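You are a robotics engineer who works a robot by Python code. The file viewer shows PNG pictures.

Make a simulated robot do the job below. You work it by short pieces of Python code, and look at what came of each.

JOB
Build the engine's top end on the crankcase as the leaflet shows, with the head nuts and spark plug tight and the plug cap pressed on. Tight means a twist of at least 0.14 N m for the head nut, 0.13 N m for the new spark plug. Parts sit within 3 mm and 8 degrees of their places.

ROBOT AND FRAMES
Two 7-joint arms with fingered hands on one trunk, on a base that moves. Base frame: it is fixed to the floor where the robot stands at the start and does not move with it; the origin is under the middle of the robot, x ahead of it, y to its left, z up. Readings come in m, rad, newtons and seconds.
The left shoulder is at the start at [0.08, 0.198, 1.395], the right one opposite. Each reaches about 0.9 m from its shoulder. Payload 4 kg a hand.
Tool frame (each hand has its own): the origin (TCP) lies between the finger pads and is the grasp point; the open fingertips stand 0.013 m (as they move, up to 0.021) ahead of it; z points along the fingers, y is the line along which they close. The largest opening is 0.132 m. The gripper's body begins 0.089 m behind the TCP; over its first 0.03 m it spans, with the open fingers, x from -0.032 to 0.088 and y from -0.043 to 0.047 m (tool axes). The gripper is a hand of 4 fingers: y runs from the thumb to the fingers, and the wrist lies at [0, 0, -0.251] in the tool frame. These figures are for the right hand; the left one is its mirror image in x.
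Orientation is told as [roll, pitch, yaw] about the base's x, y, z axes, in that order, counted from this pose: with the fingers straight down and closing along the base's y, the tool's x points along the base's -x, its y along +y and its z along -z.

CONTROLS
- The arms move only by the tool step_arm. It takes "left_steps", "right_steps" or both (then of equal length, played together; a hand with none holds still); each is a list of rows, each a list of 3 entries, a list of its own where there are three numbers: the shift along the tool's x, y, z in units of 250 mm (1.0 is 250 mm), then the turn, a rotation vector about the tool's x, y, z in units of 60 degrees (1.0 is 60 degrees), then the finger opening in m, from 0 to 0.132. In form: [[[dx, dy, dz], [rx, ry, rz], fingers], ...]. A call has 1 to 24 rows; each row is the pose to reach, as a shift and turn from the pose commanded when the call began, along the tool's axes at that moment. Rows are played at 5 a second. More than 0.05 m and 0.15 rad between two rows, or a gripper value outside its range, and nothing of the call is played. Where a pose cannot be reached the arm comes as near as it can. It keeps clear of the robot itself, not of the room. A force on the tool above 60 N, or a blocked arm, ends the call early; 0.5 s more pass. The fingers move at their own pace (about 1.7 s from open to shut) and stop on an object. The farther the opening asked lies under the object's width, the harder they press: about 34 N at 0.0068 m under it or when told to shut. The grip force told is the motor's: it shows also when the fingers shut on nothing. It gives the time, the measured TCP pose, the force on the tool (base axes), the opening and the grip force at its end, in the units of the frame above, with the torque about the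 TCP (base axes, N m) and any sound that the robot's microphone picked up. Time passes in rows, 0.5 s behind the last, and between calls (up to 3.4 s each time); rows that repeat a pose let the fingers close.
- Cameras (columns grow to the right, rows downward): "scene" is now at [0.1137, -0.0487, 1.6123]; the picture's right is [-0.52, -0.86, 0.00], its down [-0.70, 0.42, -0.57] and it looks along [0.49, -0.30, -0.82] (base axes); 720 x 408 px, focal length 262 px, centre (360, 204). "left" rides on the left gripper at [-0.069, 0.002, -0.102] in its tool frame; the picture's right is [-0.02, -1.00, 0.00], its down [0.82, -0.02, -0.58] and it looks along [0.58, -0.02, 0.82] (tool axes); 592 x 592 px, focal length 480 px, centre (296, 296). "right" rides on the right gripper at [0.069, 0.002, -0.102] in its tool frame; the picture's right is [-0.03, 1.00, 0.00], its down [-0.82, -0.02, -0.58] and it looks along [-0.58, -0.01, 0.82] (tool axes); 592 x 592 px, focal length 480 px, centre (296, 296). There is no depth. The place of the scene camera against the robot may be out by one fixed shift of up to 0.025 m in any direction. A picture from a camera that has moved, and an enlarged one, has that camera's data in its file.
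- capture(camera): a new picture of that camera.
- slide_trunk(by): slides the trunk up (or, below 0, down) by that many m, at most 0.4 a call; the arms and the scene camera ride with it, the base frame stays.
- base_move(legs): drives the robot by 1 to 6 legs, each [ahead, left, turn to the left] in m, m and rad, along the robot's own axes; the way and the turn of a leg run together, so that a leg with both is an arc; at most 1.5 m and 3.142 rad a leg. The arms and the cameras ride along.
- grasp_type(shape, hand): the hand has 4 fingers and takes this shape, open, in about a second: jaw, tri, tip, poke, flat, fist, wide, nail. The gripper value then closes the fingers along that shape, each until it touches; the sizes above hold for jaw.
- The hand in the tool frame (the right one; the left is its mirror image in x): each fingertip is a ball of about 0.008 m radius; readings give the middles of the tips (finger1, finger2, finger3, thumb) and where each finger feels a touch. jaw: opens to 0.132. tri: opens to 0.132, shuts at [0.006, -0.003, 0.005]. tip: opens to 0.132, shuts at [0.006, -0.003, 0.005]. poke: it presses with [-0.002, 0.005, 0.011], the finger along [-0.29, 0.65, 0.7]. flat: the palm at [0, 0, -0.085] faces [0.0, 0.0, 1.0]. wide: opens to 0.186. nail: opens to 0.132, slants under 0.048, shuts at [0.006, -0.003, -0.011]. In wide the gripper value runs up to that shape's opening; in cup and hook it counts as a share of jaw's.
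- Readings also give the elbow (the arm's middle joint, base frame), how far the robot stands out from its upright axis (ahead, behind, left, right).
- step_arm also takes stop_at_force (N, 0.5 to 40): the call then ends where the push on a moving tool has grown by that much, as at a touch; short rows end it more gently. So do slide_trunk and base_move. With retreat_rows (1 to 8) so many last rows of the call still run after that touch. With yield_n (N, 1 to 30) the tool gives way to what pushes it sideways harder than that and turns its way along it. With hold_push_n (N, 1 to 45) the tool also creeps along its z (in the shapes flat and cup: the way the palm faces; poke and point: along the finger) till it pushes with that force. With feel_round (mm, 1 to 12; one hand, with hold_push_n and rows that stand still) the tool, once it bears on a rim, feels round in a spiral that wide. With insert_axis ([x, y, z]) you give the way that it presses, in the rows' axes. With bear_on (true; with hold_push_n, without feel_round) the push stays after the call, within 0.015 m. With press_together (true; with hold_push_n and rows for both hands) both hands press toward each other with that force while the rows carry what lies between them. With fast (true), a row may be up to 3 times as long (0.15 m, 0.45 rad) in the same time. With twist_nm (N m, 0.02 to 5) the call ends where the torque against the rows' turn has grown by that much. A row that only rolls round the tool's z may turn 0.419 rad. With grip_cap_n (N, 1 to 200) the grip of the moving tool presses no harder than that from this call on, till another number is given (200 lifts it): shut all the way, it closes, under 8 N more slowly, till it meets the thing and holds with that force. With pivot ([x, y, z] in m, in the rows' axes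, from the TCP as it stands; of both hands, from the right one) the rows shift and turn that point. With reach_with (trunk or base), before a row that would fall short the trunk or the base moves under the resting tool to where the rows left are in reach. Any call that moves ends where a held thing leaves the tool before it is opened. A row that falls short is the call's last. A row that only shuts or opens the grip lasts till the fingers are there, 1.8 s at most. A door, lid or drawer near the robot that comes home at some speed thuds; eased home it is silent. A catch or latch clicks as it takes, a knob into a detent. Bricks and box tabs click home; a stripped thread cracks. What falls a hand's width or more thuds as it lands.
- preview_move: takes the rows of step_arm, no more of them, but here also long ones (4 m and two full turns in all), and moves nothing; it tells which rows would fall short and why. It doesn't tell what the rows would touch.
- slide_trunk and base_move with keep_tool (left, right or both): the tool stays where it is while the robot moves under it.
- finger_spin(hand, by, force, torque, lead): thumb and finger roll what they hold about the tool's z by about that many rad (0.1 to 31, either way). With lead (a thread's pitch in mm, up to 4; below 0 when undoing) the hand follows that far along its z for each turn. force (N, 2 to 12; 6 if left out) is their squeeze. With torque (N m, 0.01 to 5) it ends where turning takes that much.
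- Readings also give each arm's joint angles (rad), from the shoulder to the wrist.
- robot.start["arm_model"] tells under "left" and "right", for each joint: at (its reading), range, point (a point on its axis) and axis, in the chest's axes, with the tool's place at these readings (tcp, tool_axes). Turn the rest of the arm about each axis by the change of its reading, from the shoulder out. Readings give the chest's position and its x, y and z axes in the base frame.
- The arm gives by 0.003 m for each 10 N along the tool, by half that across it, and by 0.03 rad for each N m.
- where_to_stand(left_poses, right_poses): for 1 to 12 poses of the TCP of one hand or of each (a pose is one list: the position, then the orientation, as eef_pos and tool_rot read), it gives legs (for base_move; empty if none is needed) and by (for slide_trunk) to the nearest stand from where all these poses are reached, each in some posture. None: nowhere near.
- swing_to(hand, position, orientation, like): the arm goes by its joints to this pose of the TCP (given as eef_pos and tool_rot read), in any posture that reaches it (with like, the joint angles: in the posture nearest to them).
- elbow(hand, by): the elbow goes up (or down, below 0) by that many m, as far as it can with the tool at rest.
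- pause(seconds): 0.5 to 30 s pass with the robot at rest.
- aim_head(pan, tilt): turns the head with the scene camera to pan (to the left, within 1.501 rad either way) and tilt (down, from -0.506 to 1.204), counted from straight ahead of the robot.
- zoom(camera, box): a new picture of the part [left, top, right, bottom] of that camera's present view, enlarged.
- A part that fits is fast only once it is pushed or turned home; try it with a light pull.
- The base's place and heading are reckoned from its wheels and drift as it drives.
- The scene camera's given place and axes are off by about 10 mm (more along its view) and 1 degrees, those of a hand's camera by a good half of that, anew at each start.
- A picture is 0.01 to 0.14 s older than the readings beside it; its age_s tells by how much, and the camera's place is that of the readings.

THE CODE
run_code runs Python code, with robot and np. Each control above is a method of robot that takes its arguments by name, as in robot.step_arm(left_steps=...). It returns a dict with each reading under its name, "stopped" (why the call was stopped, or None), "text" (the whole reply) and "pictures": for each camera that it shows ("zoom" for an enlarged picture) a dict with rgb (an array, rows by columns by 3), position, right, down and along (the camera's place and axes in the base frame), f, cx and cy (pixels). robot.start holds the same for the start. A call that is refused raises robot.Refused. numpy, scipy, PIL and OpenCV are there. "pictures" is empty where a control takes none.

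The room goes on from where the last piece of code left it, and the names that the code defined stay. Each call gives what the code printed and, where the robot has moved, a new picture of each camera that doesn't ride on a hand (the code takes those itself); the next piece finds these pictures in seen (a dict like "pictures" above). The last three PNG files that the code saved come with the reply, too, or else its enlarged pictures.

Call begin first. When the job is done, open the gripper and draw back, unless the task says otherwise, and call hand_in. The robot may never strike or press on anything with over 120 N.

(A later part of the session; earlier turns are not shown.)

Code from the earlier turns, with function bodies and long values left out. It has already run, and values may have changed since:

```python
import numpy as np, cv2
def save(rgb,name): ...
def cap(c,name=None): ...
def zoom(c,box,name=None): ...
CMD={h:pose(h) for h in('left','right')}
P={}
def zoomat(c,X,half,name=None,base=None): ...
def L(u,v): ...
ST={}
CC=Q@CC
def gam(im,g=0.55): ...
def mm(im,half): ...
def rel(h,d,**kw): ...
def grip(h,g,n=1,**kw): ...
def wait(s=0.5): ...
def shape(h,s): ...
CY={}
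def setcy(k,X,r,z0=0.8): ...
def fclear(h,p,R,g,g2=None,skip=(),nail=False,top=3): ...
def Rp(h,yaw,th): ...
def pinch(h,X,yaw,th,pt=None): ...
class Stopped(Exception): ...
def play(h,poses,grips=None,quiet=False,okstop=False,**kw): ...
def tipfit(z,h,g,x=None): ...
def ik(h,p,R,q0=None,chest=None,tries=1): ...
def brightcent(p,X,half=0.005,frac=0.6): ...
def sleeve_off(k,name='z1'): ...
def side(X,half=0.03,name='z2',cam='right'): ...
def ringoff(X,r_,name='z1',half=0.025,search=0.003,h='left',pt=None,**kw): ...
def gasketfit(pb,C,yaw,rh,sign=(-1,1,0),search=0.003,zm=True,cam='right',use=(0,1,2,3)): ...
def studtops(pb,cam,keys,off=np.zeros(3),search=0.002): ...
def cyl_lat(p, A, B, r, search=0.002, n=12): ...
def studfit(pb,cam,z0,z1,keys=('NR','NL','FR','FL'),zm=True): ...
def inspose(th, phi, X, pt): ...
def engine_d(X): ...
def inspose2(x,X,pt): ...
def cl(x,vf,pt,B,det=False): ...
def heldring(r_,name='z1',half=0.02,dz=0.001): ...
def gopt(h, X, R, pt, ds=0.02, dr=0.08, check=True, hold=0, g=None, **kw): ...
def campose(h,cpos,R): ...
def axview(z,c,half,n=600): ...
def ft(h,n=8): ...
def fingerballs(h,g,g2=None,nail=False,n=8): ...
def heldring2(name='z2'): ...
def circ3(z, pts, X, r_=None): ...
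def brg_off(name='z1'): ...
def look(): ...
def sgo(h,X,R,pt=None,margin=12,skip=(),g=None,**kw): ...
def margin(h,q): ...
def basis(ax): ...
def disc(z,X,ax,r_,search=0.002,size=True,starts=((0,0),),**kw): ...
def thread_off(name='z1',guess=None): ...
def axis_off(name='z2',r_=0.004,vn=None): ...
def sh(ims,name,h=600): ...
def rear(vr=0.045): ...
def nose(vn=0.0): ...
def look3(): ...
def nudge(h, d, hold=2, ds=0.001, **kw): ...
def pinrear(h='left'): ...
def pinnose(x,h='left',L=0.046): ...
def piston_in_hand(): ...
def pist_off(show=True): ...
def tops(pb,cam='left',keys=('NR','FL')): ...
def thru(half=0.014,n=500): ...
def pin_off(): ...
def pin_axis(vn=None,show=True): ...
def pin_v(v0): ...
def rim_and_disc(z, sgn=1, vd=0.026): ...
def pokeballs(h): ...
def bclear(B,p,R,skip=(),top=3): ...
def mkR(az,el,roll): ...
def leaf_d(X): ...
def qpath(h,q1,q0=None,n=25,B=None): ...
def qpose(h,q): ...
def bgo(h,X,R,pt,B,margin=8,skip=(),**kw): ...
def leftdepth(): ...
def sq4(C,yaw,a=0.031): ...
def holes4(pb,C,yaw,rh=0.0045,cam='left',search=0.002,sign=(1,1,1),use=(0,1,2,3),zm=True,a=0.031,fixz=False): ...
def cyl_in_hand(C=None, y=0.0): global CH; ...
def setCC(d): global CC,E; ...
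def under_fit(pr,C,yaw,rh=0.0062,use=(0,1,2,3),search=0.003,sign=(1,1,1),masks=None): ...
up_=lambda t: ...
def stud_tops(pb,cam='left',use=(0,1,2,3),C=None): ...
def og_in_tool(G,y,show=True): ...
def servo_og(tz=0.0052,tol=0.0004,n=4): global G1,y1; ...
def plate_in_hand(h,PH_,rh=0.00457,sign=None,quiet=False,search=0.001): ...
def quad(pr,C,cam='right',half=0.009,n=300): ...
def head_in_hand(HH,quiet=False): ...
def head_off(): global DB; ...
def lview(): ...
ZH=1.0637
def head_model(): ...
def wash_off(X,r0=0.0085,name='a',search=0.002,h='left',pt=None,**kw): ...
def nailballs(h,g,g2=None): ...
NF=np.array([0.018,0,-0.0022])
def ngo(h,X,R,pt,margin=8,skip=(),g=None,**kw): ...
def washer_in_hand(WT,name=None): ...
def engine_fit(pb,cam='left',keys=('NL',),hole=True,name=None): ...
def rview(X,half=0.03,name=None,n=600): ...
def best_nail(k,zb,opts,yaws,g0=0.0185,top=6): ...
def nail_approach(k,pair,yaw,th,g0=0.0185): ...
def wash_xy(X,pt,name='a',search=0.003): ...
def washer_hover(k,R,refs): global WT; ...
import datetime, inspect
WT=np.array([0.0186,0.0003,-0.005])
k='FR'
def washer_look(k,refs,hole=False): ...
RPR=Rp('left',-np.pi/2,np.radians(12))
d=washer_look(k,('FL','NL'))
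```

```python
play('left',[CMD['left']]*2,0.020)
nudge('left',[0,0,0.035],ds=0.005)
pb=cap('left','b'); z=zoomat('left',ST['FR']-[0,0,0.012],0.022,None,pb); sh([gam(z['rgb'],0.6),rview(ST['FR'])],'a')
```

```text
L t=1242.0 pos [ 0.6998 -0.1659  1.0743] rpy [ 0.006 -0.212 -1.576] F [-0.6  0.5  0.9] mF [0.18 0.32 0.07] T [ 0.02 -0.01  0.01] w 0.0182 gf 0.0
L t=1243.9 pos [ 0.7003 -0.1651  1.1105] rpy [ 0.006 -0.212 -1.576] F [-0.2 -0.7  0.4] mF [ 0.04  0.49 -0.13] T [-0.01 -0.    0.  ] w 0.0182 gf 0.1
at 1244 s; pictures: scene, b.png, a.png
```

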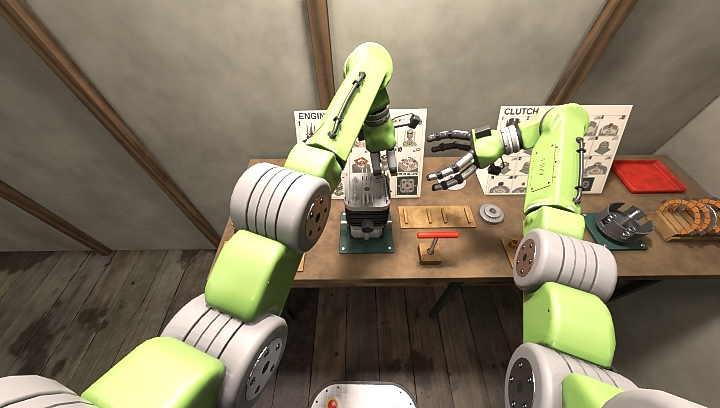

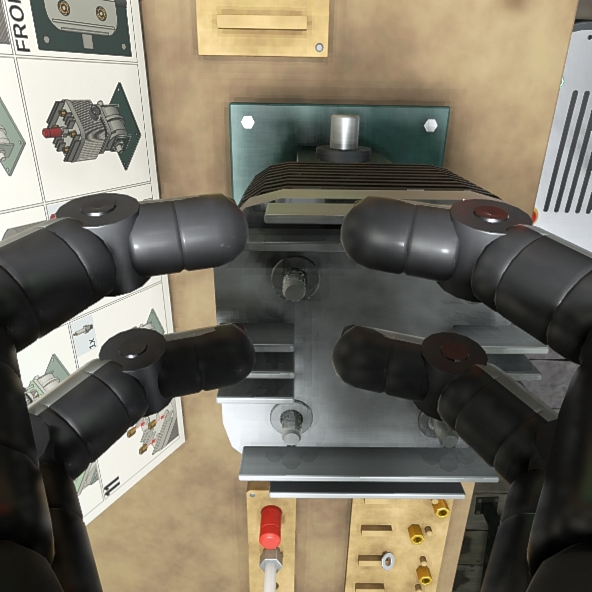

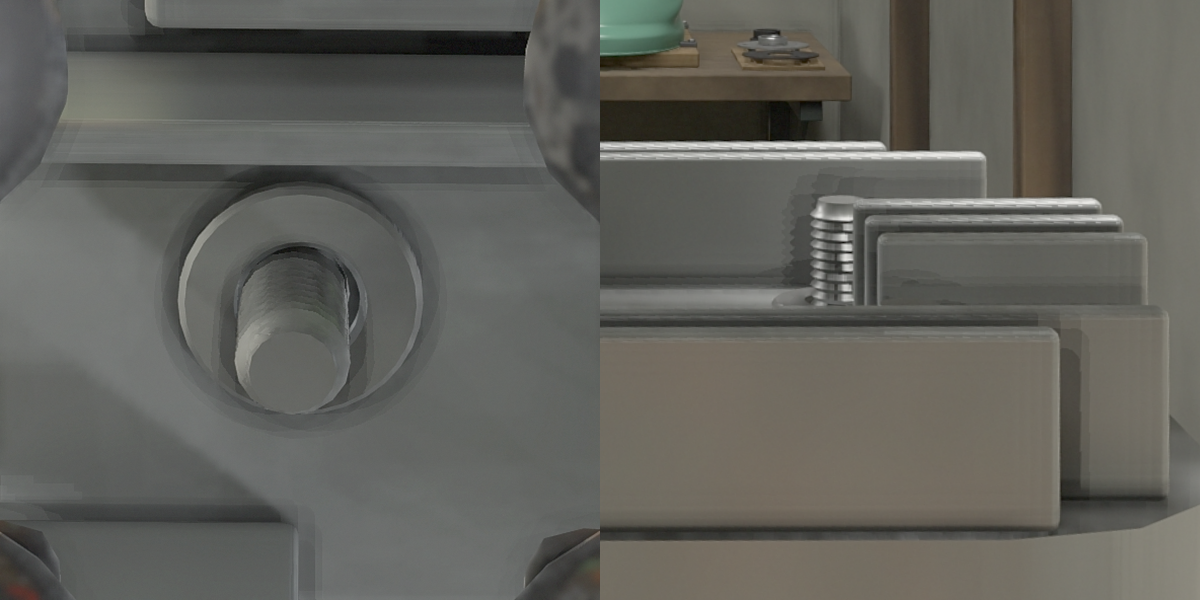

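```python
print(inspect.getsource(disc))
ngo('left',np.array([0.66,0.05,1.13]),RPR,NF,margin=10)
ngo('left',np.array([0.62,0.2,1.0]),RPR,NF,margin=10)
X=P['w2']
ngo('left',X+[0,0.003,0.035],RPR,NF,margin=10,hold=2)
pb1=cap('left'); z1=zoomat('left',X,0.018,None,pb1)
R2=Rp('left',np.radians(-10),np.radians(35))
ngo('left',X+[0,0,0.07],RPR,NF,margin=10)
ngo('left',X+[-0.03,0,0.06],R2,NF,margin=10)
ngo('left',X+[-0.015,0,0.025],R2,NF,margin=6,hold=2,ds=0.012)
pb2=cap('left','b'); z2=zoomat('left',X,0.018,None,pb2); sh([gam(z1['rgb'],0.7),gam(z2['rgb'],0.7)],'a')
```

```text
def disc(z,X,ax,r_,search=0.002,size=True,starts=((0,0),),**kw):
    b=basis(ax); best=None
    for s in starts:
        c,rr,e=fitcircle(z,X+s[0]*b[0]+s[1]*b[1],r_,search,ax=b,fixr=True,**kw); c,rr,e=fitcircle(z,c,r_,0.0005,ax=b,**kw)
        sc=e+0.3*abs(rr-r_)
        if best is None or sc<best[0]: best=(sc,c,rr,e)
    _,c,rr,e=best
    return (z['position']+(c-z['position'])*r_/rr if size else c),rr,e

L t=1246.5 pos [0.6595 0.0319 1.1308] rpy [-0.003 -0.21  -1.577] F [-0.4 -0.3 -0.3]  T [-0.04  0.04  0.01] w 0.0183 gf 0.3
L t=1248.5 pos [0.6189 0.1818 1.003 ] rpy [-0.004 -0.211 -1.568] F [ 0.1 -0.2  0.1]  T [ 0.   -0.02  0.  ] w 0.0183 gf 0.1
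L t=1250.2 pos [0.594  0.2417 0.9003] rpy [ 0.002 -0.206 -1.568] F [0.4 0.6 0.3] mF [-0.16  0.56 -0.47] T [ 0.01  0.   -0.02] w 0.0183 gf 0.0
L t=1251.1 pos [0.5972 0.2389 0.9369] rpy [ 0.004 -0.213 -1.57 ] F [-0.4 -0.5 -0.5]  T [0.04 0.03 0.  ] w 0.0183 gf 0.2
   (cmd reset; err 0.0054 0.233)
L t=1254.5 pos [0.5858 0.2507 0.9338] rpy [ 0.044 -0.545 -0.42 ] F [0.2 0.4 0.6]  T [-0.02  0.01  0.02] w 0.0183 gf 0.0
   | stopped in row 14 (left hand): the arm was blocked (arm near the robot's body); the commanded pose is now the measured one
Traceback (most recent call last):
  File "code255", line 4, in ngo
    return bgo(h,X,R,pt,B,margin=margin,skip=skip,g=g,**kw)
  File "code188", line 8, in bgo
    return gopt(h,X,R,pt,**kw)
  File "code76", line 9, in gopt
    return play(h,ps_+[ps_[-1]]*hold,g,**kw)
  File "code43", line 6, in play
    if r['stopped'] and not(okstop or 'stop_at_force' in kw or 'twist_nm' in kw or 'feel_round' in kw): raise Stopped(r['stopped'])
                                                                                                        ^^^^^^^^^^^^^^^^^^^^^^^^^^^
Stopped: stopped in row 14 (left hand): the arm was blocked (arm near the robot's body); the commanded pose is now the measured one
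at 1254 s; pictures: scene, 2675_zoom.png
```

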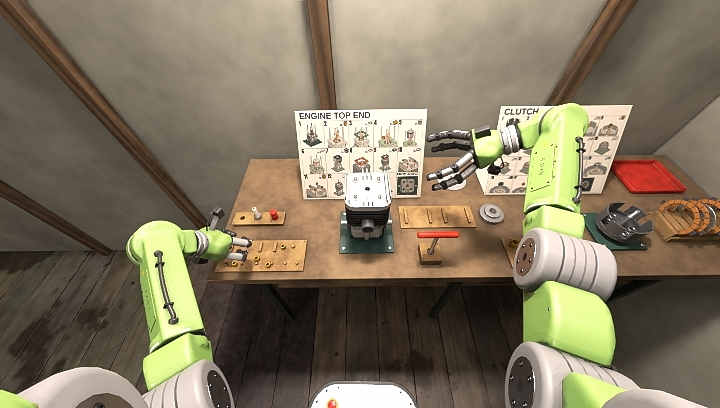

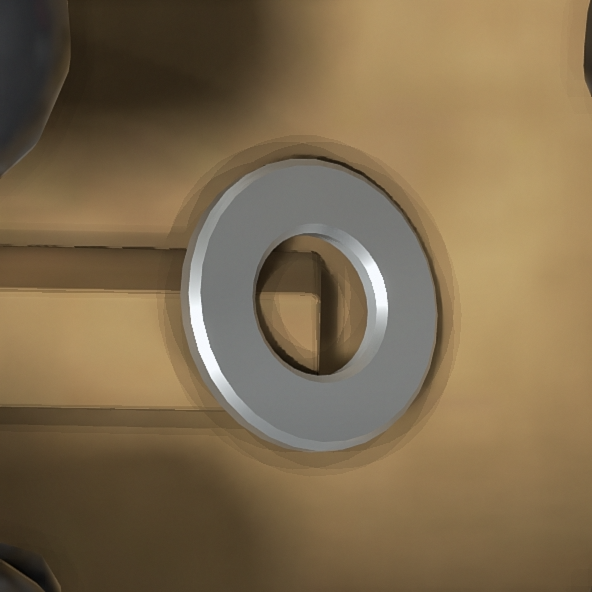

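```python
R=Rp('left',-np.pi/2,np.radians(20))
ngo('left',np.array([0.600,0.279,0.93]),R,NF,margin=10,g=0.0)
ngo('left',np.array([0.601,0.279,0.875]),R,NF,margin=3,ds=0.012,hold=2)
B=nailballs('left',0.0)
for v in (0.279,0.27,0.26,0.25): print(v,bclear(B,np.array([0.601-(0.279-v)*0.25,v,0.8672])-R@NF,R,skip=('w2',)))
pb=cap('left','b'); z=zoomat('left',P['w2'],0.025,'a',pb)
```

```text
L t=1257.1 pos [0.6006 0.2605 0.9332] rpy [ 0.002 -0.354 -1.57 ] F [-0.2  0.6  0.2]  T [-0.01  0.03  0.  ] w 0.0 gf 5.3
L t=1258.8 pos [0.6005 0.2627 0.88  ] rpy [ 0.003 -0.347 -1.57 ] F [0.6 0.  0.3] mF [ 0.15 -0.19 -0.14] T [0.01 0.   0.02] w 0.0 gf 5.2
0.279 [(7.6, 'n1'), (8.3, 'board'), (13.0, 'bar1')]
0.27 [(5.5, 'n1'), (5.8, 'bar1'), (8.3, 'board')]
0.26 [(2.2, 'bar1'), (6.8, 'n1'), (8.3, 'board')]
0.25 [(2.6, 'bar1'), (8.3, 'board'), (9.4, 'n2')]
at 1259 s; pictures: scene, b.png, a.png
```

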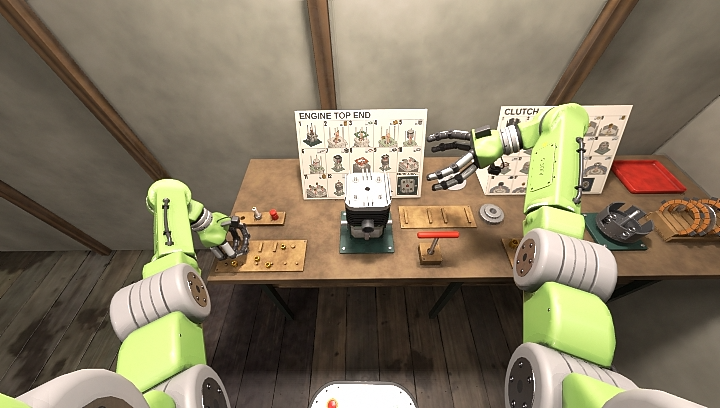

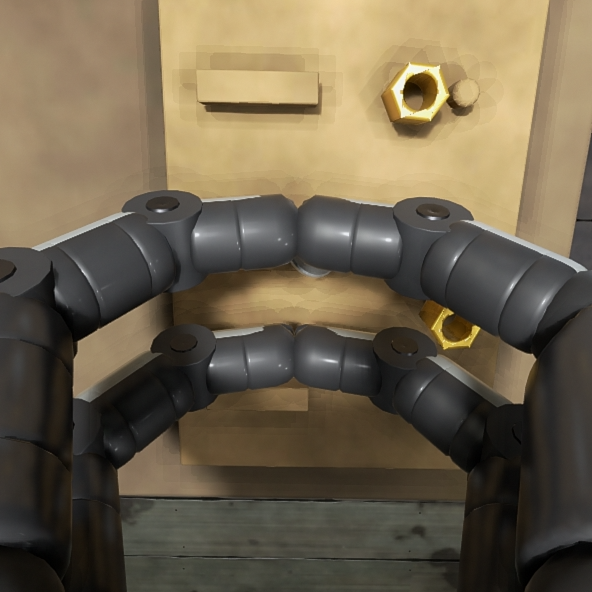

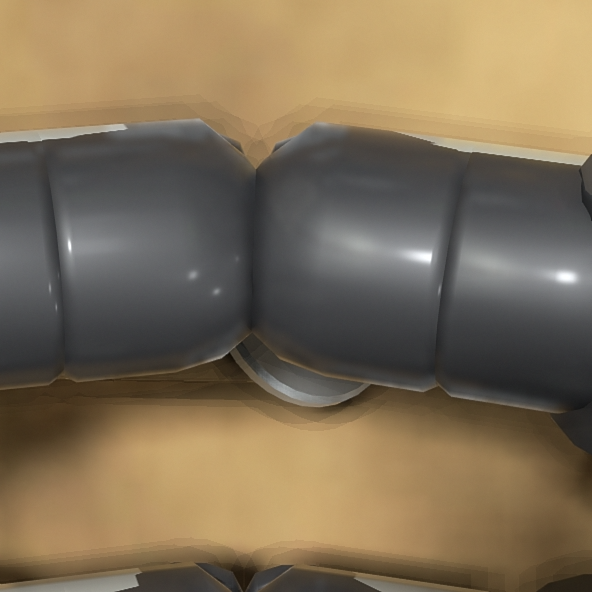

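```python
R=Rp('left',-np.pi/2,np.radians(10))
for v in (0.276,0.27,0.26,0.252): print(v,bclear(B,np.array([0.601-(0.276-v)*0.2,v,0.8660])-R@NF,R,skip=('w2',)))
ngo('left',np.array([0.601,0.277,0.8660]),R,NF,margin=2,ds=0.004,hold=2)
nudge('left',[-0.002,-0.012,0],ds=0.0015,hold=1,stop_at_force=3)
pb=cap('left'); z1=zoomat('left',P['w2'],0.025,None,pb)
nudge('left',[-0.002,-0.009,0],ds=0.0015,hold=1,stop_at_force=3)
pb=cap('left','b'); z2=zoomat('left',P['w2']-[0,0.008,0],0.025,None,pb); sh([gam(z1['rgb'],0.7),gam(z2['rgb'],0.7)],'a')
```

```text
0.276 [(6.3, 'n1'), (7.8, 'board'), (9.3, 'bar1')]
0.27 [(4.2, 'bar1'), (6.0, 'n1'), (7.8, 'board')]
0.26 [(1.7, 'bar1'), (7.4, 'n2'), (7.8, 'board')]
0.252 [(1.7, 'bar1'), (4.9, 'n2'), (7.8, 'bar2')]
L t=1259.9 pos [0.6014 0.2598 0.8649] rpy [-0.005 -0.172 -1.572] F [-0.1 -0.2 -0.4] mF [ 0.08 -0.   -0.14] T [ 0.03 -0.01  0.02] w 0.0 gf 5.1
L t=1262.2 pos [0.5989 0.2466 0.8671] rpy [-0.003 -0.172 -1.572] F [-0.2  0.1  0.3]  T [0.02 0.   0.01] w 0.0 gf 5.4
L t=1264.1 pos [0.5988 0.2364 0.8666] rpy [-0.002 -0.171 -1.57 ] F [-1.   1.6  2.7]  T [0.05 0.01 0.03] w 0.0 gf 4.8
at 1264 s; pictures: scene, b.png, a.png
```

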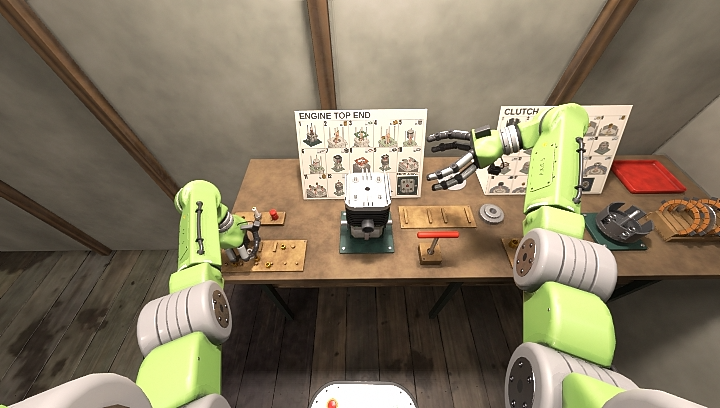

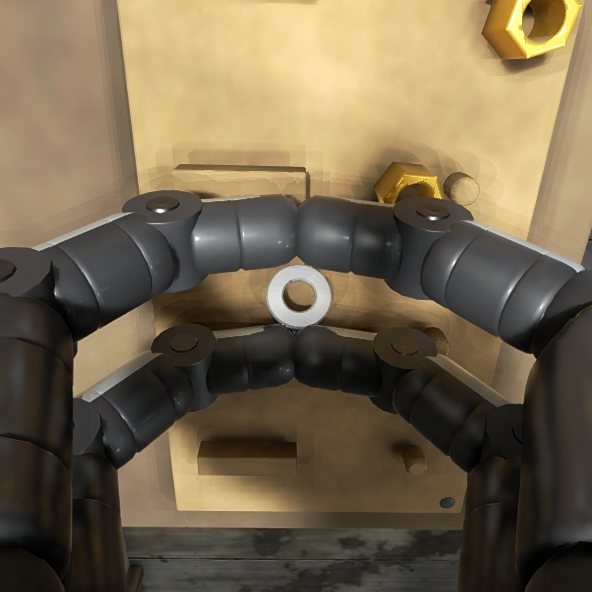

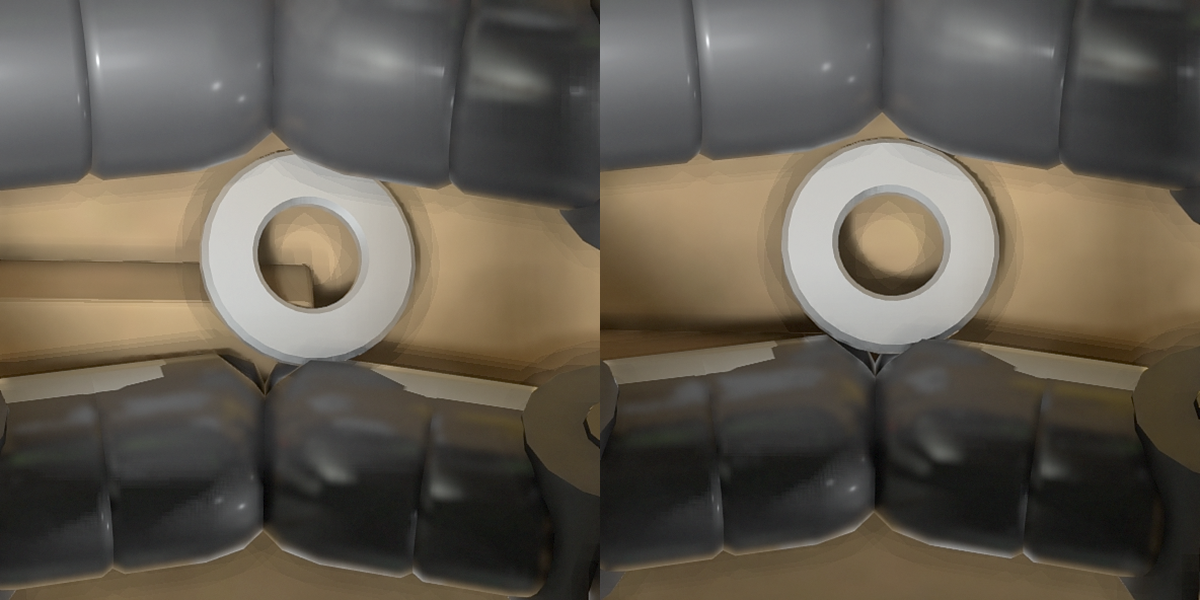

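```python
nudge('left',[0,-0.006,0],ds=0.0015,hold=1,stop_at_force=3)
pb=cap('left'); z1=zoomat('left',P['w2']-[0,0.014,0],0.025,None,pb)
nudge('left',[0,0.009,0.0005],ds=0.002,hold=1,stop_at_force=3)
pb=cap('left','b'); z2=zoomat('left',P['w2']-[0,0.014,0],0.025,None,pb); sh([gam(z1['rgb'],0.7),gam(z2['rgb'],0.7)],'a')
```

```text
L t=1265.3 pos [0.5967 0.2315 0.8656] rpy [-0.004 -0.173 -1.57 ] F [ 0.4  0.1 -0.6]  T [-0.    0.01  0.01] w 0.0 gf 4.9
   (cmd reset; err 0.0095 0.004)
L t=1266.5 pos [0.5966 0.2314 0.8667] rpy [-0.004 -0.176 -1.568] F [ 0.6 -1.2  0. ]  T [ 0.03 -0.02 -0.02] w 0.0 gf 5.0
   | stopped in row 3 (left hand): the force on the tool changed by as much as was asked; the commanded pose now lies on the row's line, as far along as the tool got
at 1267 s; pictures: scene, b.png, a.png
```

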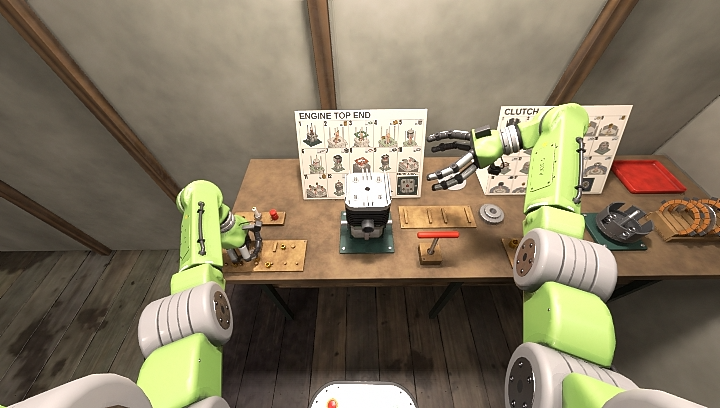

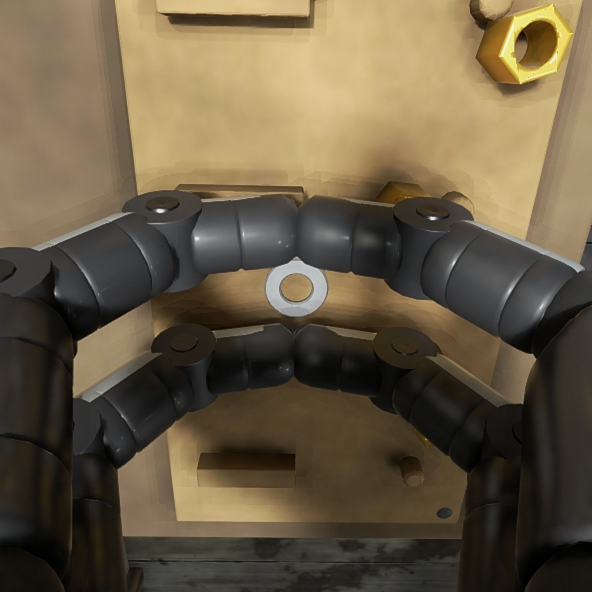

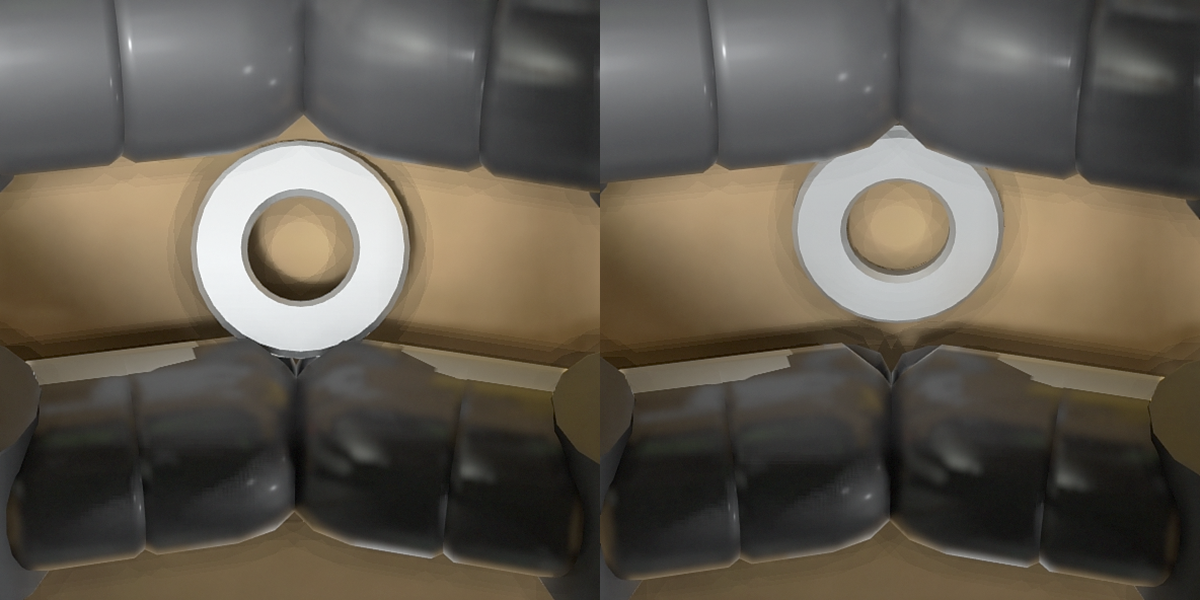

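```python
CY.pop('w2',None)
nudge('left',[0,0,0.018],ds=0.006,hold=0,quiet=True)
R=Rp('left',-np.pi/2,np.radians(8)); pt=NF
ngo('left',np.array([0.597,0.239,0.882]),R,pt,margin=3,g=0.0185,ds=0.008,hold=3)
c,d=wash_xy(np.array([0.5968,0.2385,0.860]),pt,search=0.003); P['w2']=c
for o in best_nail('w2',0.8576,[('far',t) for t in (6,8,10,13)],np.arange(-110,-70,4),top=5): print(o)
```

```text
L t=1268.6 pos [0.5973 0.2204 0.8825] rpy [-0.002 -0.132 -1.57 ] F [-0.7 -0.6  0.7] mF [ 0.13 -0.22  0.21] T [ 0.02 -0.01  0.02] w 0.0177 gf 0.1
washer [0.5963 0.2388 0.86  ] inner [0.5965 0.2388 0.86  ] 4.49 off [ -1.27   0.09 -21.86]
(1.6, 'bar2', 'far', 13, np.int64(-78))
(1.0, 'bar1', 'far', 13, np.int64(-74))
(0.3, 'n2', 'far', 13, np.int64(-82))
(-0.2, 'bar2', 'far', 10, np.int64(-74))
(-0.2, 'bar2', 'far', 10, np.int64(-78))
at 1269 s; pictures: scene, a.png
```

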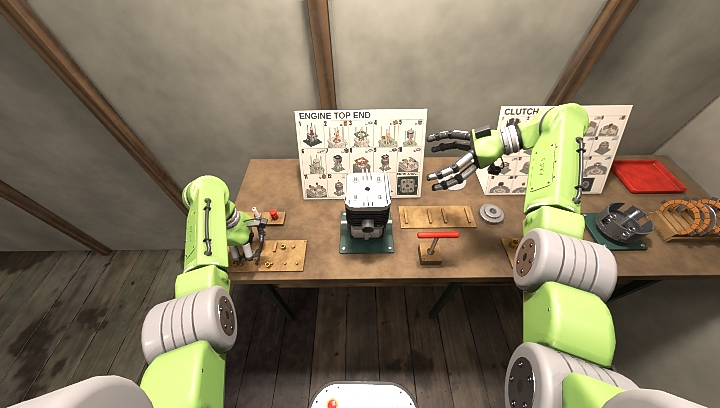

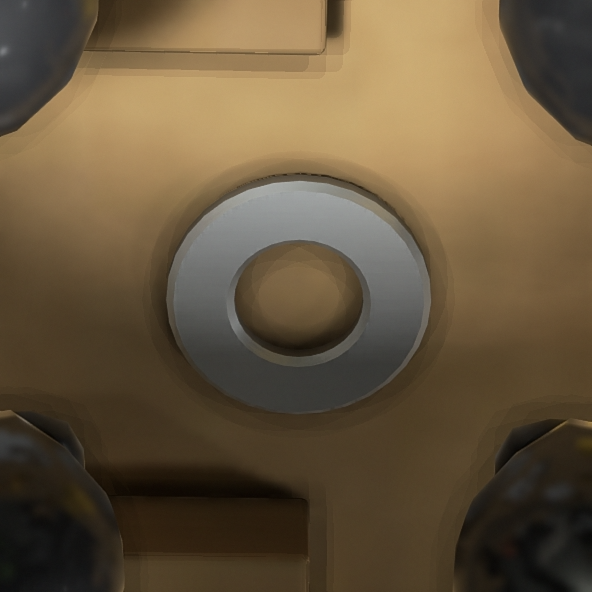

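```python
for th in (6,10,13,16,19):
    print(best_nail('w2',0.8576,[('far',th)],np.arange(-200,-30,3),top=4))
```

```text
[(-1.0, 'bar2', 'far', 6, np.int64(-80)), (-1.4, 'n2', 'far', 6, np.int64(-83)), (-1.4, 'bar2', 'far', 6, np.int64(-77)), (-1.6, 'bar2', 'far', 6, np.int64(-68))]
[(-0.2, 'bar2', 'far', 10, np.int64(-71)), (-0.2, 'bar2', 'far', 10, np.int64(-74)), (-0.2, 'bar2', 'far', 10, np.int64(-77)), (-0.2, 'bar2', 'far', 10, np.int64(-80))]
[(1.6, 'bar2', 'far', 13, np.int64(-77)), (1.1, 'n2', 'far', 13, np.int64(-80)), (1.0, 'bar1', 'far', 13, np.int64(-74)), (0.2, 'bar1', 'far', 13, np.int64(-71))]
[(2.0, 'n2', 'far', 16, np.int64(-80)), (1.6, 'bar1', 'far', 16, np.int64(-77)), (1.0, 'n2', 'far', 16, np.int64(-83)), (0.7, 'bar1', 'far', 16, np.int64(-74))]
[(2.2, 'n2', 'far', 19, np.int64(-83)), (2.1, 'bar1', 'far', 19, np.int64(-80)), (1.4, 'n2', 'far', 19, np.int64(-86)), (1.1, 'bar1', 'far', 19, np.int64(-77))]
at 1269 s; pictures: none, as the robot has not moved
```

```python
R=Rp('left',np.radians(-79),np.radians(14))
ngo('left',P['w2']+[0,0,0.02],R,pt,margin=3,ds=0.008,hold=2)
c,d=wash_xy(P['w2'],pt,name=None,search=0.002)
nudge('left',[d[0],d[1],d[2]+0.008],ds=0.004,hold=2,stop_at_force=2.5,quiet=True); c,d=wash_xy(P['w2'],pt,name=None,search=0.002)
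nudge('left',[d[0],d[1]-0.0005,d[2]+0.0005],ds=0.002,hold=2,stop_at_force=2.5); c,d=wash_xy(P['w2'],pt,name=None,search=0.002)
play('left',[CMD['left']]*8,hold_push_n=3)
c,d=wash_xy(P['w2'],pt,search=0.002); cap('left','b');
```

```text
L t=1269.7 pos [0.6    0.2218 0.8812] rpy [-0.002 -0.246 -1.384] F [-0.5  0.5  0.4] mF [-0.24 -0.22 -0.08] T [ 0.03 -0.    0.  ] w 0.0177 gf 0.1
washer [0.5971 0.2386 0.86  ] inner [0.5971 0.2386 0.86  ] 4.51 off [  0.46  -0.38 -18.85]
washer [0.5965 0.238  0.86  ] inner [0.5966 0.238  0.86  ] 4.51 off [ 0.22  0.04 -7.65]
L t=1272.3 pos [0.5989 0.2192 0.8628] rpy [-0.001 -0.246 -1.386] F [0.5 1.  0. ] mF [-0.17 -0.06 -0.04] T [ 0.01 -0.01 -0.02] w 0.0177 gf 0.3
washer [0.5956 0.2384 0.86  ] inner [0.5958 0.2387 0.86  ] 4.86 off [-0.3   0.9  -0.48]
   (cmd reset; err 0.0045 0.008)
L t=1274.2 pos [0.6005 0.2186 0.86  ] rpy [ 0.002 -0.242 -1.387] F [-0.  -0.7  4.5] mF [0.03 0.07 1.99] T [0.08 0.03 0.03] w 0.0188 gf 0.1
   | left_touch: [-, [0.023, 0.0125, -0.0035], [0.0226, -0.0122, -0.0029], -]
washer [0.5962 0.238  0.86  ] inner [0.5964 0.2383 0.86  ] 4.87 off [-0.67  1.75  2.12]
at 1274 s; pictures: scene, a.png, b.png
```

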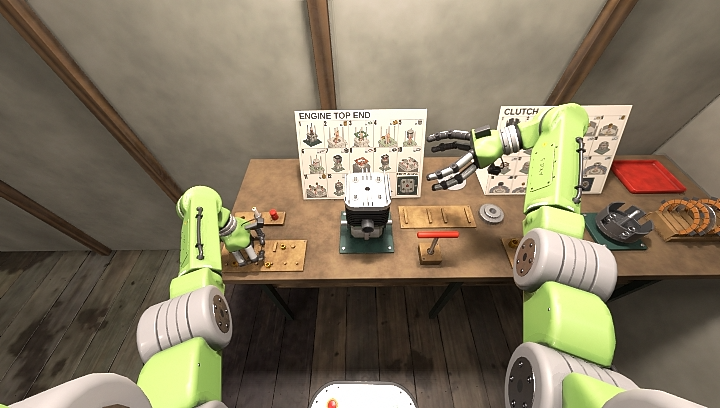

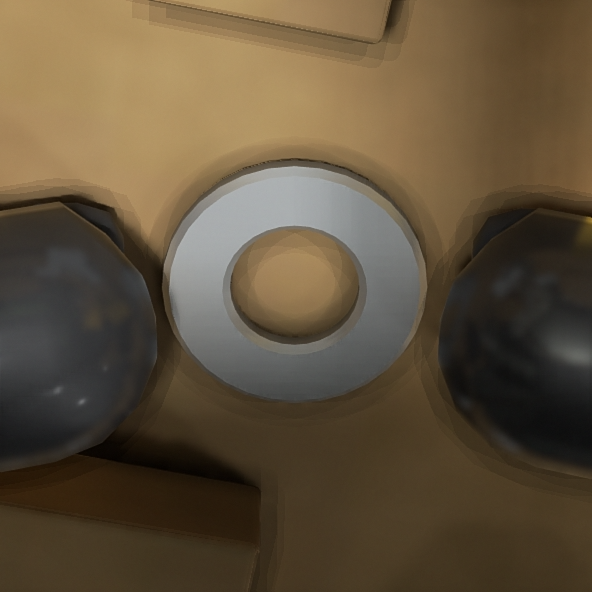

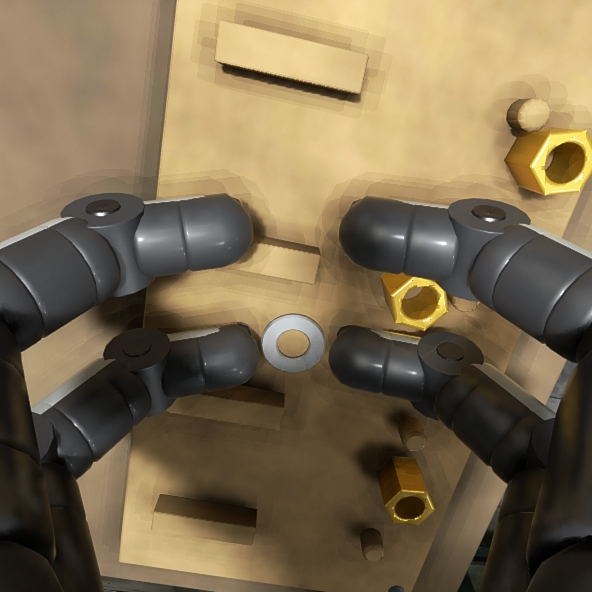

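```python
play('left',[CMD['left']]*4,0.0,hold_push_n=3,grip_cap_n=5)
nudge('left',[0,0.0,0.008],ds=0.004,hold=0,quiet=True); nudge('left',[0,0,0.016],ds=0.008,hold=2)
WT=np.array([0.0186,0,-0.005])
x,pb,z=washer_in_hand(WT,'a')
```

```text
(cmd reset; err 0.0002 0.000)
L t=1276.2 pos [0.6007 0.2186 0.86  ] rpy [ 0.002 -0.242 -1.387] F [ 0.2 -0.6  3.8] mF [-0.   -0.22  3.43] T [0.05 0.04 0.04] w 0.0029 gf 5.2
   | left_touch: [-, [0.0209, 0.0076, -0.0036], [0.0205, -0.0081, -0.0038], -]
L t=1278.0 pos [0.6008 0.2202 0.8816] rpy [ 0.    -0.246 -1.384] F [-0.3 -0.1 -0.3] mF [-0.3   0.13  0.05] T [-0.03 -0.01 -0.02] w 0.0029 gf 5.2
   | left_touch: [-, [0.0201, 0.0078, -0.0043], [0.02, -0.0083, -0.0036], -]
washer in tool [18.63  0.57 -5.  ] e 0.026 inner [19.38  0.33 -5.  ] 5.06
at 1278 s; pictures: scene, a.png
```

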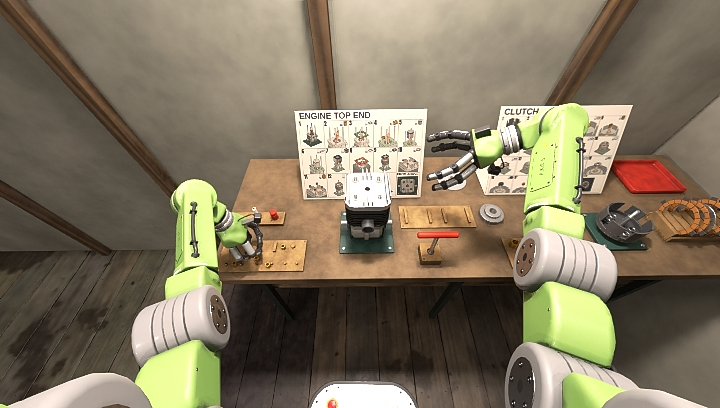

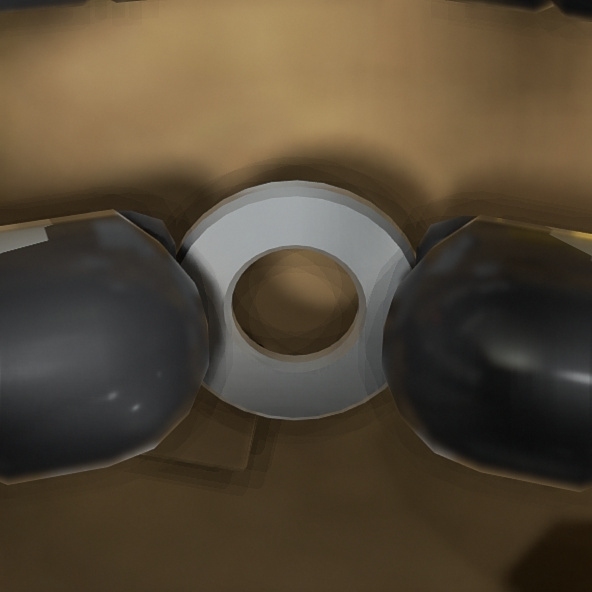

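```python
WT=np.array([0.0200,0.0003,-0.005]); RPR=Rp('left',-np.pi/2,np.radians(13)); k='NR'
ngo('left',np.array([0.61,0.2,0.96]),RPR,WT,margin=10)
ngo('left',np.array([0.63,0.14,1.0]),RPR,WT,margin=10)
ngo('left',np.array([0.64,0.08,1.12]),RPR,WT,margin=10)
ngo('left',ST[k]+[0,0,0.04],RPR,WT,margin=8,ds=0.025)
ngo('left',ST[k]+[0,0,0.015],RPR,WT,margin=4,ds=0.008,hold=2)
cap('left','b')
d=washer_look(k,('FL','NL'))
assert np.hypot(d[0],d[1])<0.005 and -0.019<d[2]<-0.009
nudge('left',[d[0],d[1],d[2]+0.0055],ds=0.002,hold=2,stop_at_force=2.5)
d=washer_look(k,('FL','NL'))
```

```text
L t=1279.1 pos [0.6094 0.1778 0.9617] rpy [ 0.007 -0.226 -1.569] F [ 0.5 -0.2 -0.4]  T [0.02 0.   0.02] w 0.0029 gf 5.3
   | left_touch: [-, [0.0201, 0.0079, -0.0034], [0.0209, -0.0084, -0.0039], -]
L t=1280.3 pos [0.6294 0.1202 0.9995] rpy [-0.003 -0.233 -1.572] F [-1.2  0.  -0.6]  T [ 0.02 -0.01  0.01] w 0.0029 gf 5.2
   | left_touch: [-, [0.0197, 0.0082, -0.003], [0.0196, -0.0076, -0.0038], -]
L t=1282.0 pos [0.6399 0.0581 1.1178] rpy [-0.004 -0.227 -1.572] F [ 0.5 -0.1  0.6]  T [0.   0.   0.02] w 0.0029 gf 5.2
   | left_touch: [-, [0.0204, 0.0079, -0.0025], [0.0198, -0.0084, -0.0036], -]
L t=1285.1 pos [ 0.6373 -0.1668  1.1175] rpy [ 0.002 -0.221 -1.566] F [0.3 0.4 0.1]  T [-0.03  0.02  0.  ] w 0.0029 gf 5.3
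   | left_touch: [-, [0.0202, 0.0074, -0.0038], [0.0199, -0.008, -0.0044], -]
L t=1286.3 pos [ 0.6366 -0.1672  1.0915] rpy [ 0.001 -0.228 -1.575] F [0.3 0.4 0. ] mF [-0.12  0.38  0.04] T [ 0.02 -0.01  0.01] w 0.0029 gf 5.0
   | left_touch: [-, [0.0201, 0.0079, -0.0037], [0.0201, -0.0076, -0.0038], -]
engine off [-0.12  0.45 -0.54] res 0.18 [('FL', 2.95, 0.009), ('NL', 2.95, 0.011)]
to go [  0.3331   0.0736 -15.2955]
L t=1287.9 pos [ 0.6379 -0.168   1.0823] rpy [ 0.001 -0.228 -1.575] F [-0.   0.9 -0.2] mF [ 0.13  0.14 -0.21] T [-0.    0.01  0.02] w 0.0029 gf 5.2
   | left_touch: [-, [0.0201, 0.0083, -0.0029], [0.0193, -0.008, -0.0031], -]
engine off [1.16 0.22 0.38] res 0.15 [('FL', 2.97, 0.01), ('NL', 2.97, 0.009)]
to go [ 0.4326  0.5134 -4.9384]
at 1288 s; pictures: scene, b.png, a.png
```

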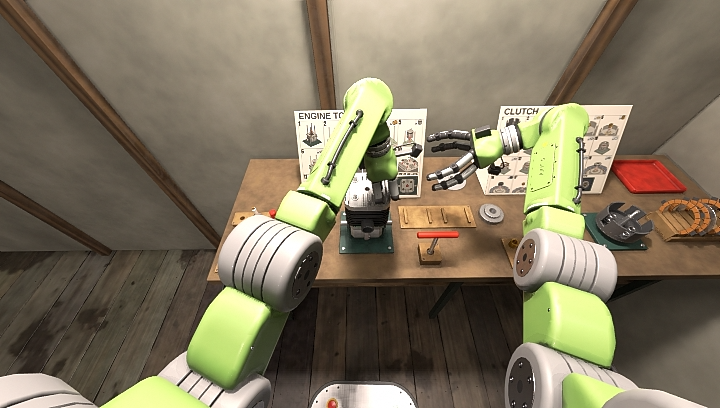

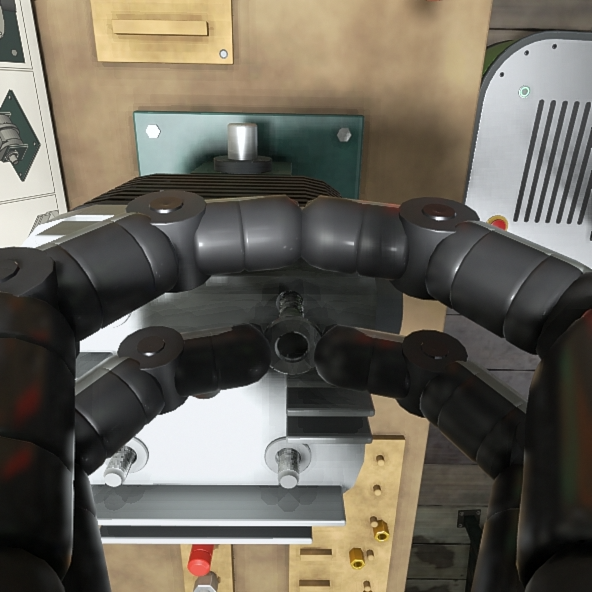

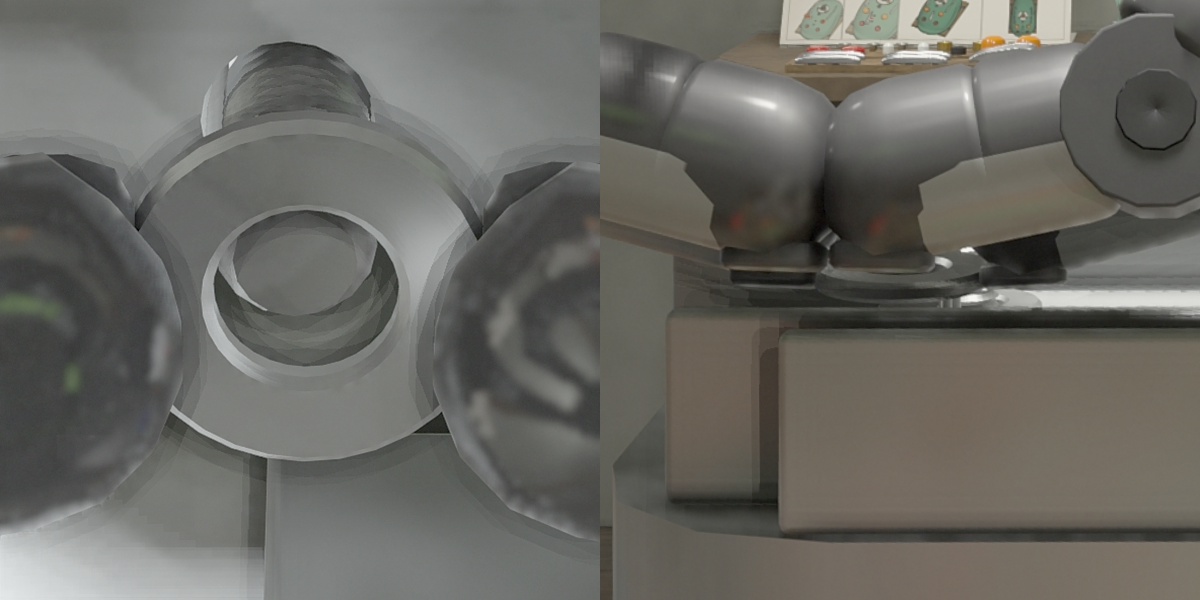

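```python
nudge('left',[0.0002,0.0005,-0.003],ds=0.0008,stop_at_force=3)
nudge('left',[0,0.0003,-0.0033],ds=0.0007,stop_at_force=3)
d=washer_look(k,('FL','NL'))
```

```text
L t=1289.3 pos [ 0.636  -0.1674  1.0794] rpy [ 0.001 -0.228 -1.575] F [-0.3  0.7  0.6] mF [0.04 0.12 0.22] T [ 0.02  0.   -0.02] w 0.0029 gf 4.7
   | left_touch: [-, [0.02, 0.008, -0.0033], [0.0197, -0.0085, -0.0046], -]
L t=1290.9 pos [ 0.6375 -0.1672  1.0767] rpy [ 0.001 -0.228 -1.575] F [-1.7 -3.   0.9] mF [-0.27 -1.38  0.38] T [ 0.01  0.02 -0.03] w 0.0029 gf 4.5
   | left_touch: [-, [0.0198, 0.0074, -0.0041], [0.0204, -0.0076, -0.0041], -]
engine off [0.12 0.47 0.73] res 0.17 [('FL', 2.99, 0.004), ('NL', 2.99, 0.01)]
to go [-0.2885 -0.2719  0.6894]
at 1291 s; pictures: scene, a.png
```

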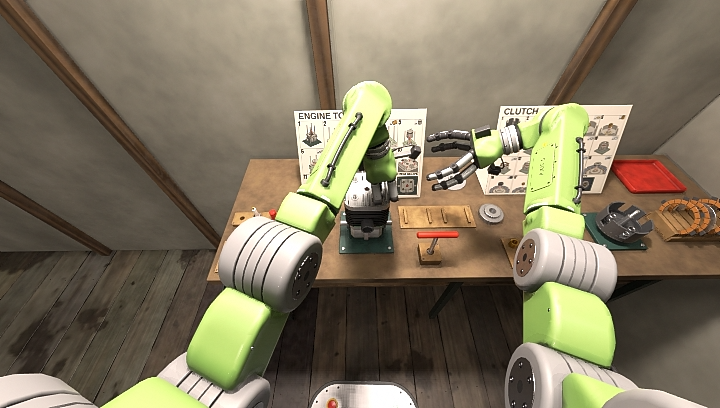

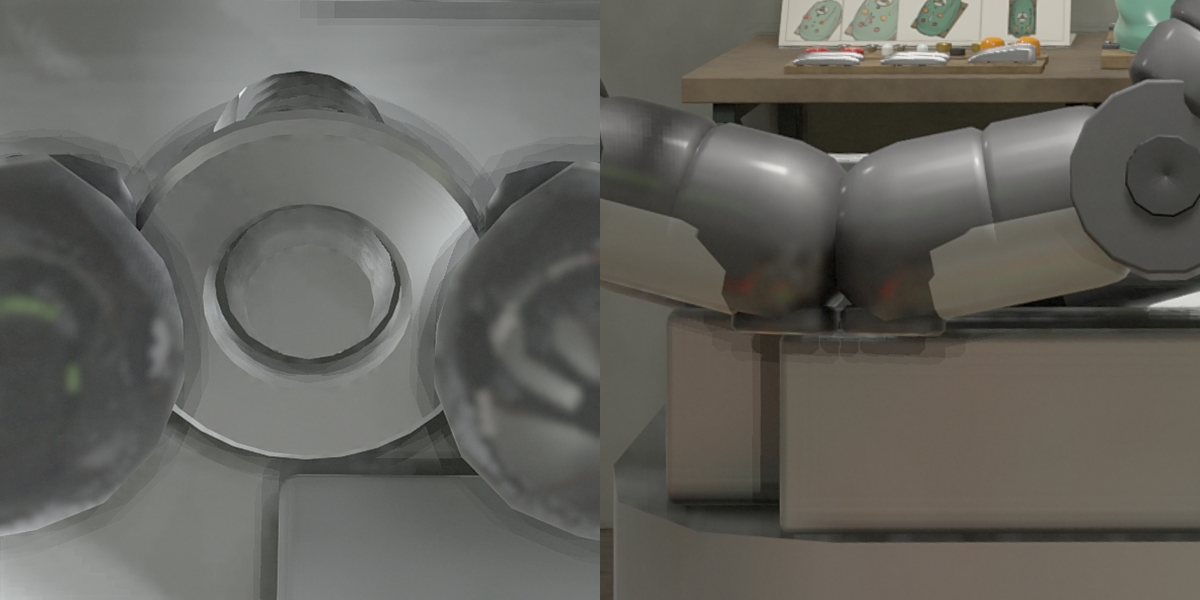

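```python
nudge('left',[-0.0003,-0.0004,-0.001],ds=0.0005,stop_at_force=3,quiet=True)
play('left',[CMD['left']]*2,0.020)
nudge('left',[0,0,0.035],ds=0.005)
play('left',[CMD['left']]*3,0.10,quiet=True)
nudge('left',[0.03,0.02,0.02],ds=0.015)
pb=cap('left','b'); z=zoomat('left',np.array([CC[0],CC[1],ZH]),0.055,None,pb); save(gam(z['rgb'],0.6),'a.png')
```

```text
L t=1293.3 pos [ 0.6381 -0.167   1.0746] rpy [ 0.001 -0.228 -1.575] F [0.7 0.1 0.3] mF [ 0.07 -0.02 -0.1 ] T [ 0.02 -0.04 -0.02] w 0.0192 gf 0.0
L t=1295.3 pos [ 0.638  -0.167   1.1098] rpy [ 0.001 -0.228 -1.575] F [ 0.7 -0.8  0.7] mF [-0.1  -0.    0.12] T [0.01 0.02 0.01] w 0.0192 gf 0.0
L t=1298.1 pos [ 0.6664 -0.1462  1.1308] rpy [ 0.001 -0.228 -1.575] F [ 0.4 -0.  -0.4] mF [ 0.58  0.4  -0.18] T [-0.   -0.03 -0.01] w 0.0991 gf 0.0
at 1298 s; pictures: scene, b.png, a.png
```

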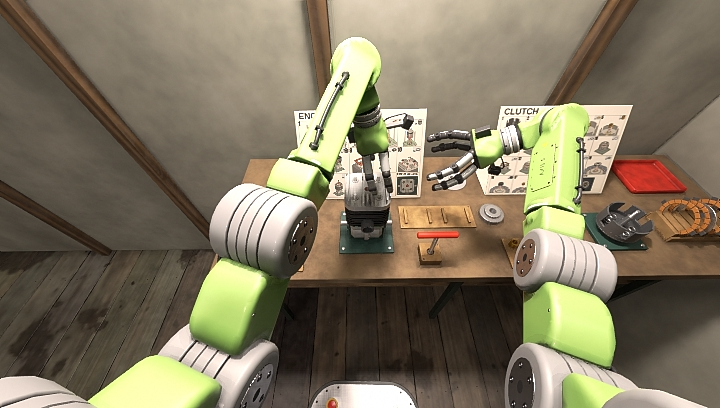

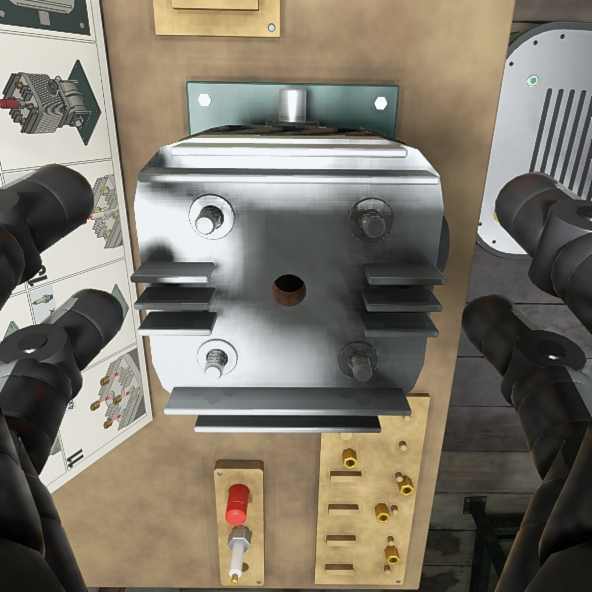

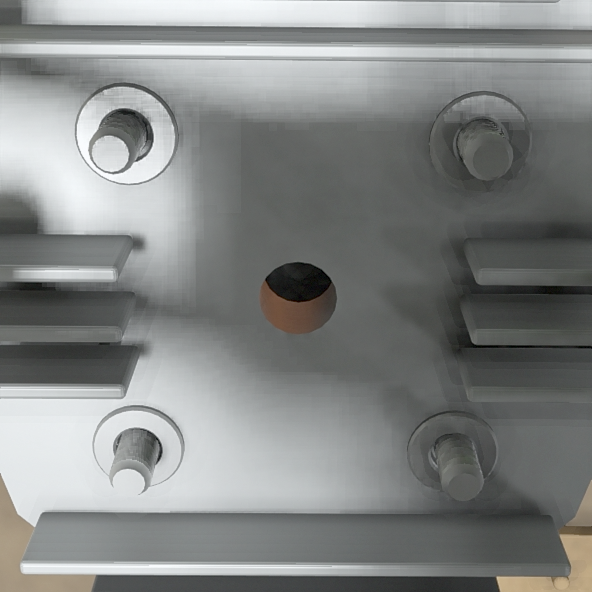

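```python
sgo('left',np.array([0.63,0.1,1.14]),RPR,np.zeros(3),margin=10) if False else None
gopt('left',np.array([0.62,0.15,1.13]),RPR,np.zeros(3))
z1=zoom('scene',[296,145,366,205]); z2=zoom('scene',[356,145,426,205]); sh([z1['rgb'],z2['rgb']],'a')
```

```text
L t=1301.7 pos [0.6206 0.1509 1.1275] rpy [ 0.001 -0.23  -1.574] F [-0.1  0.4  0. ]  T [ 0.01 -0.03 -0.01] w 0.0991 gf 0.2
at 1302 s; pictures: scene
```

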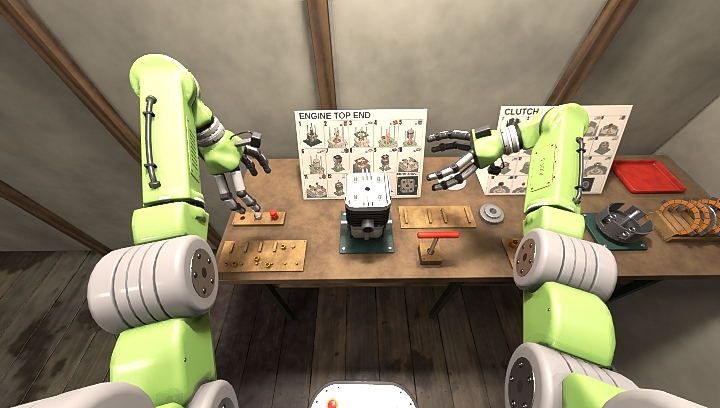

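```python
print(z1['rgb'].shape,z2['rgb'].shape)
z1=zoom('scene',[296,165,356,205],'c'); z2=zoom('scene',[376,150,430,200],'d')
```

```text
(408, 720, 3) (408, 720, 3)
at 1302 s; pictures: c.png, d.png
```

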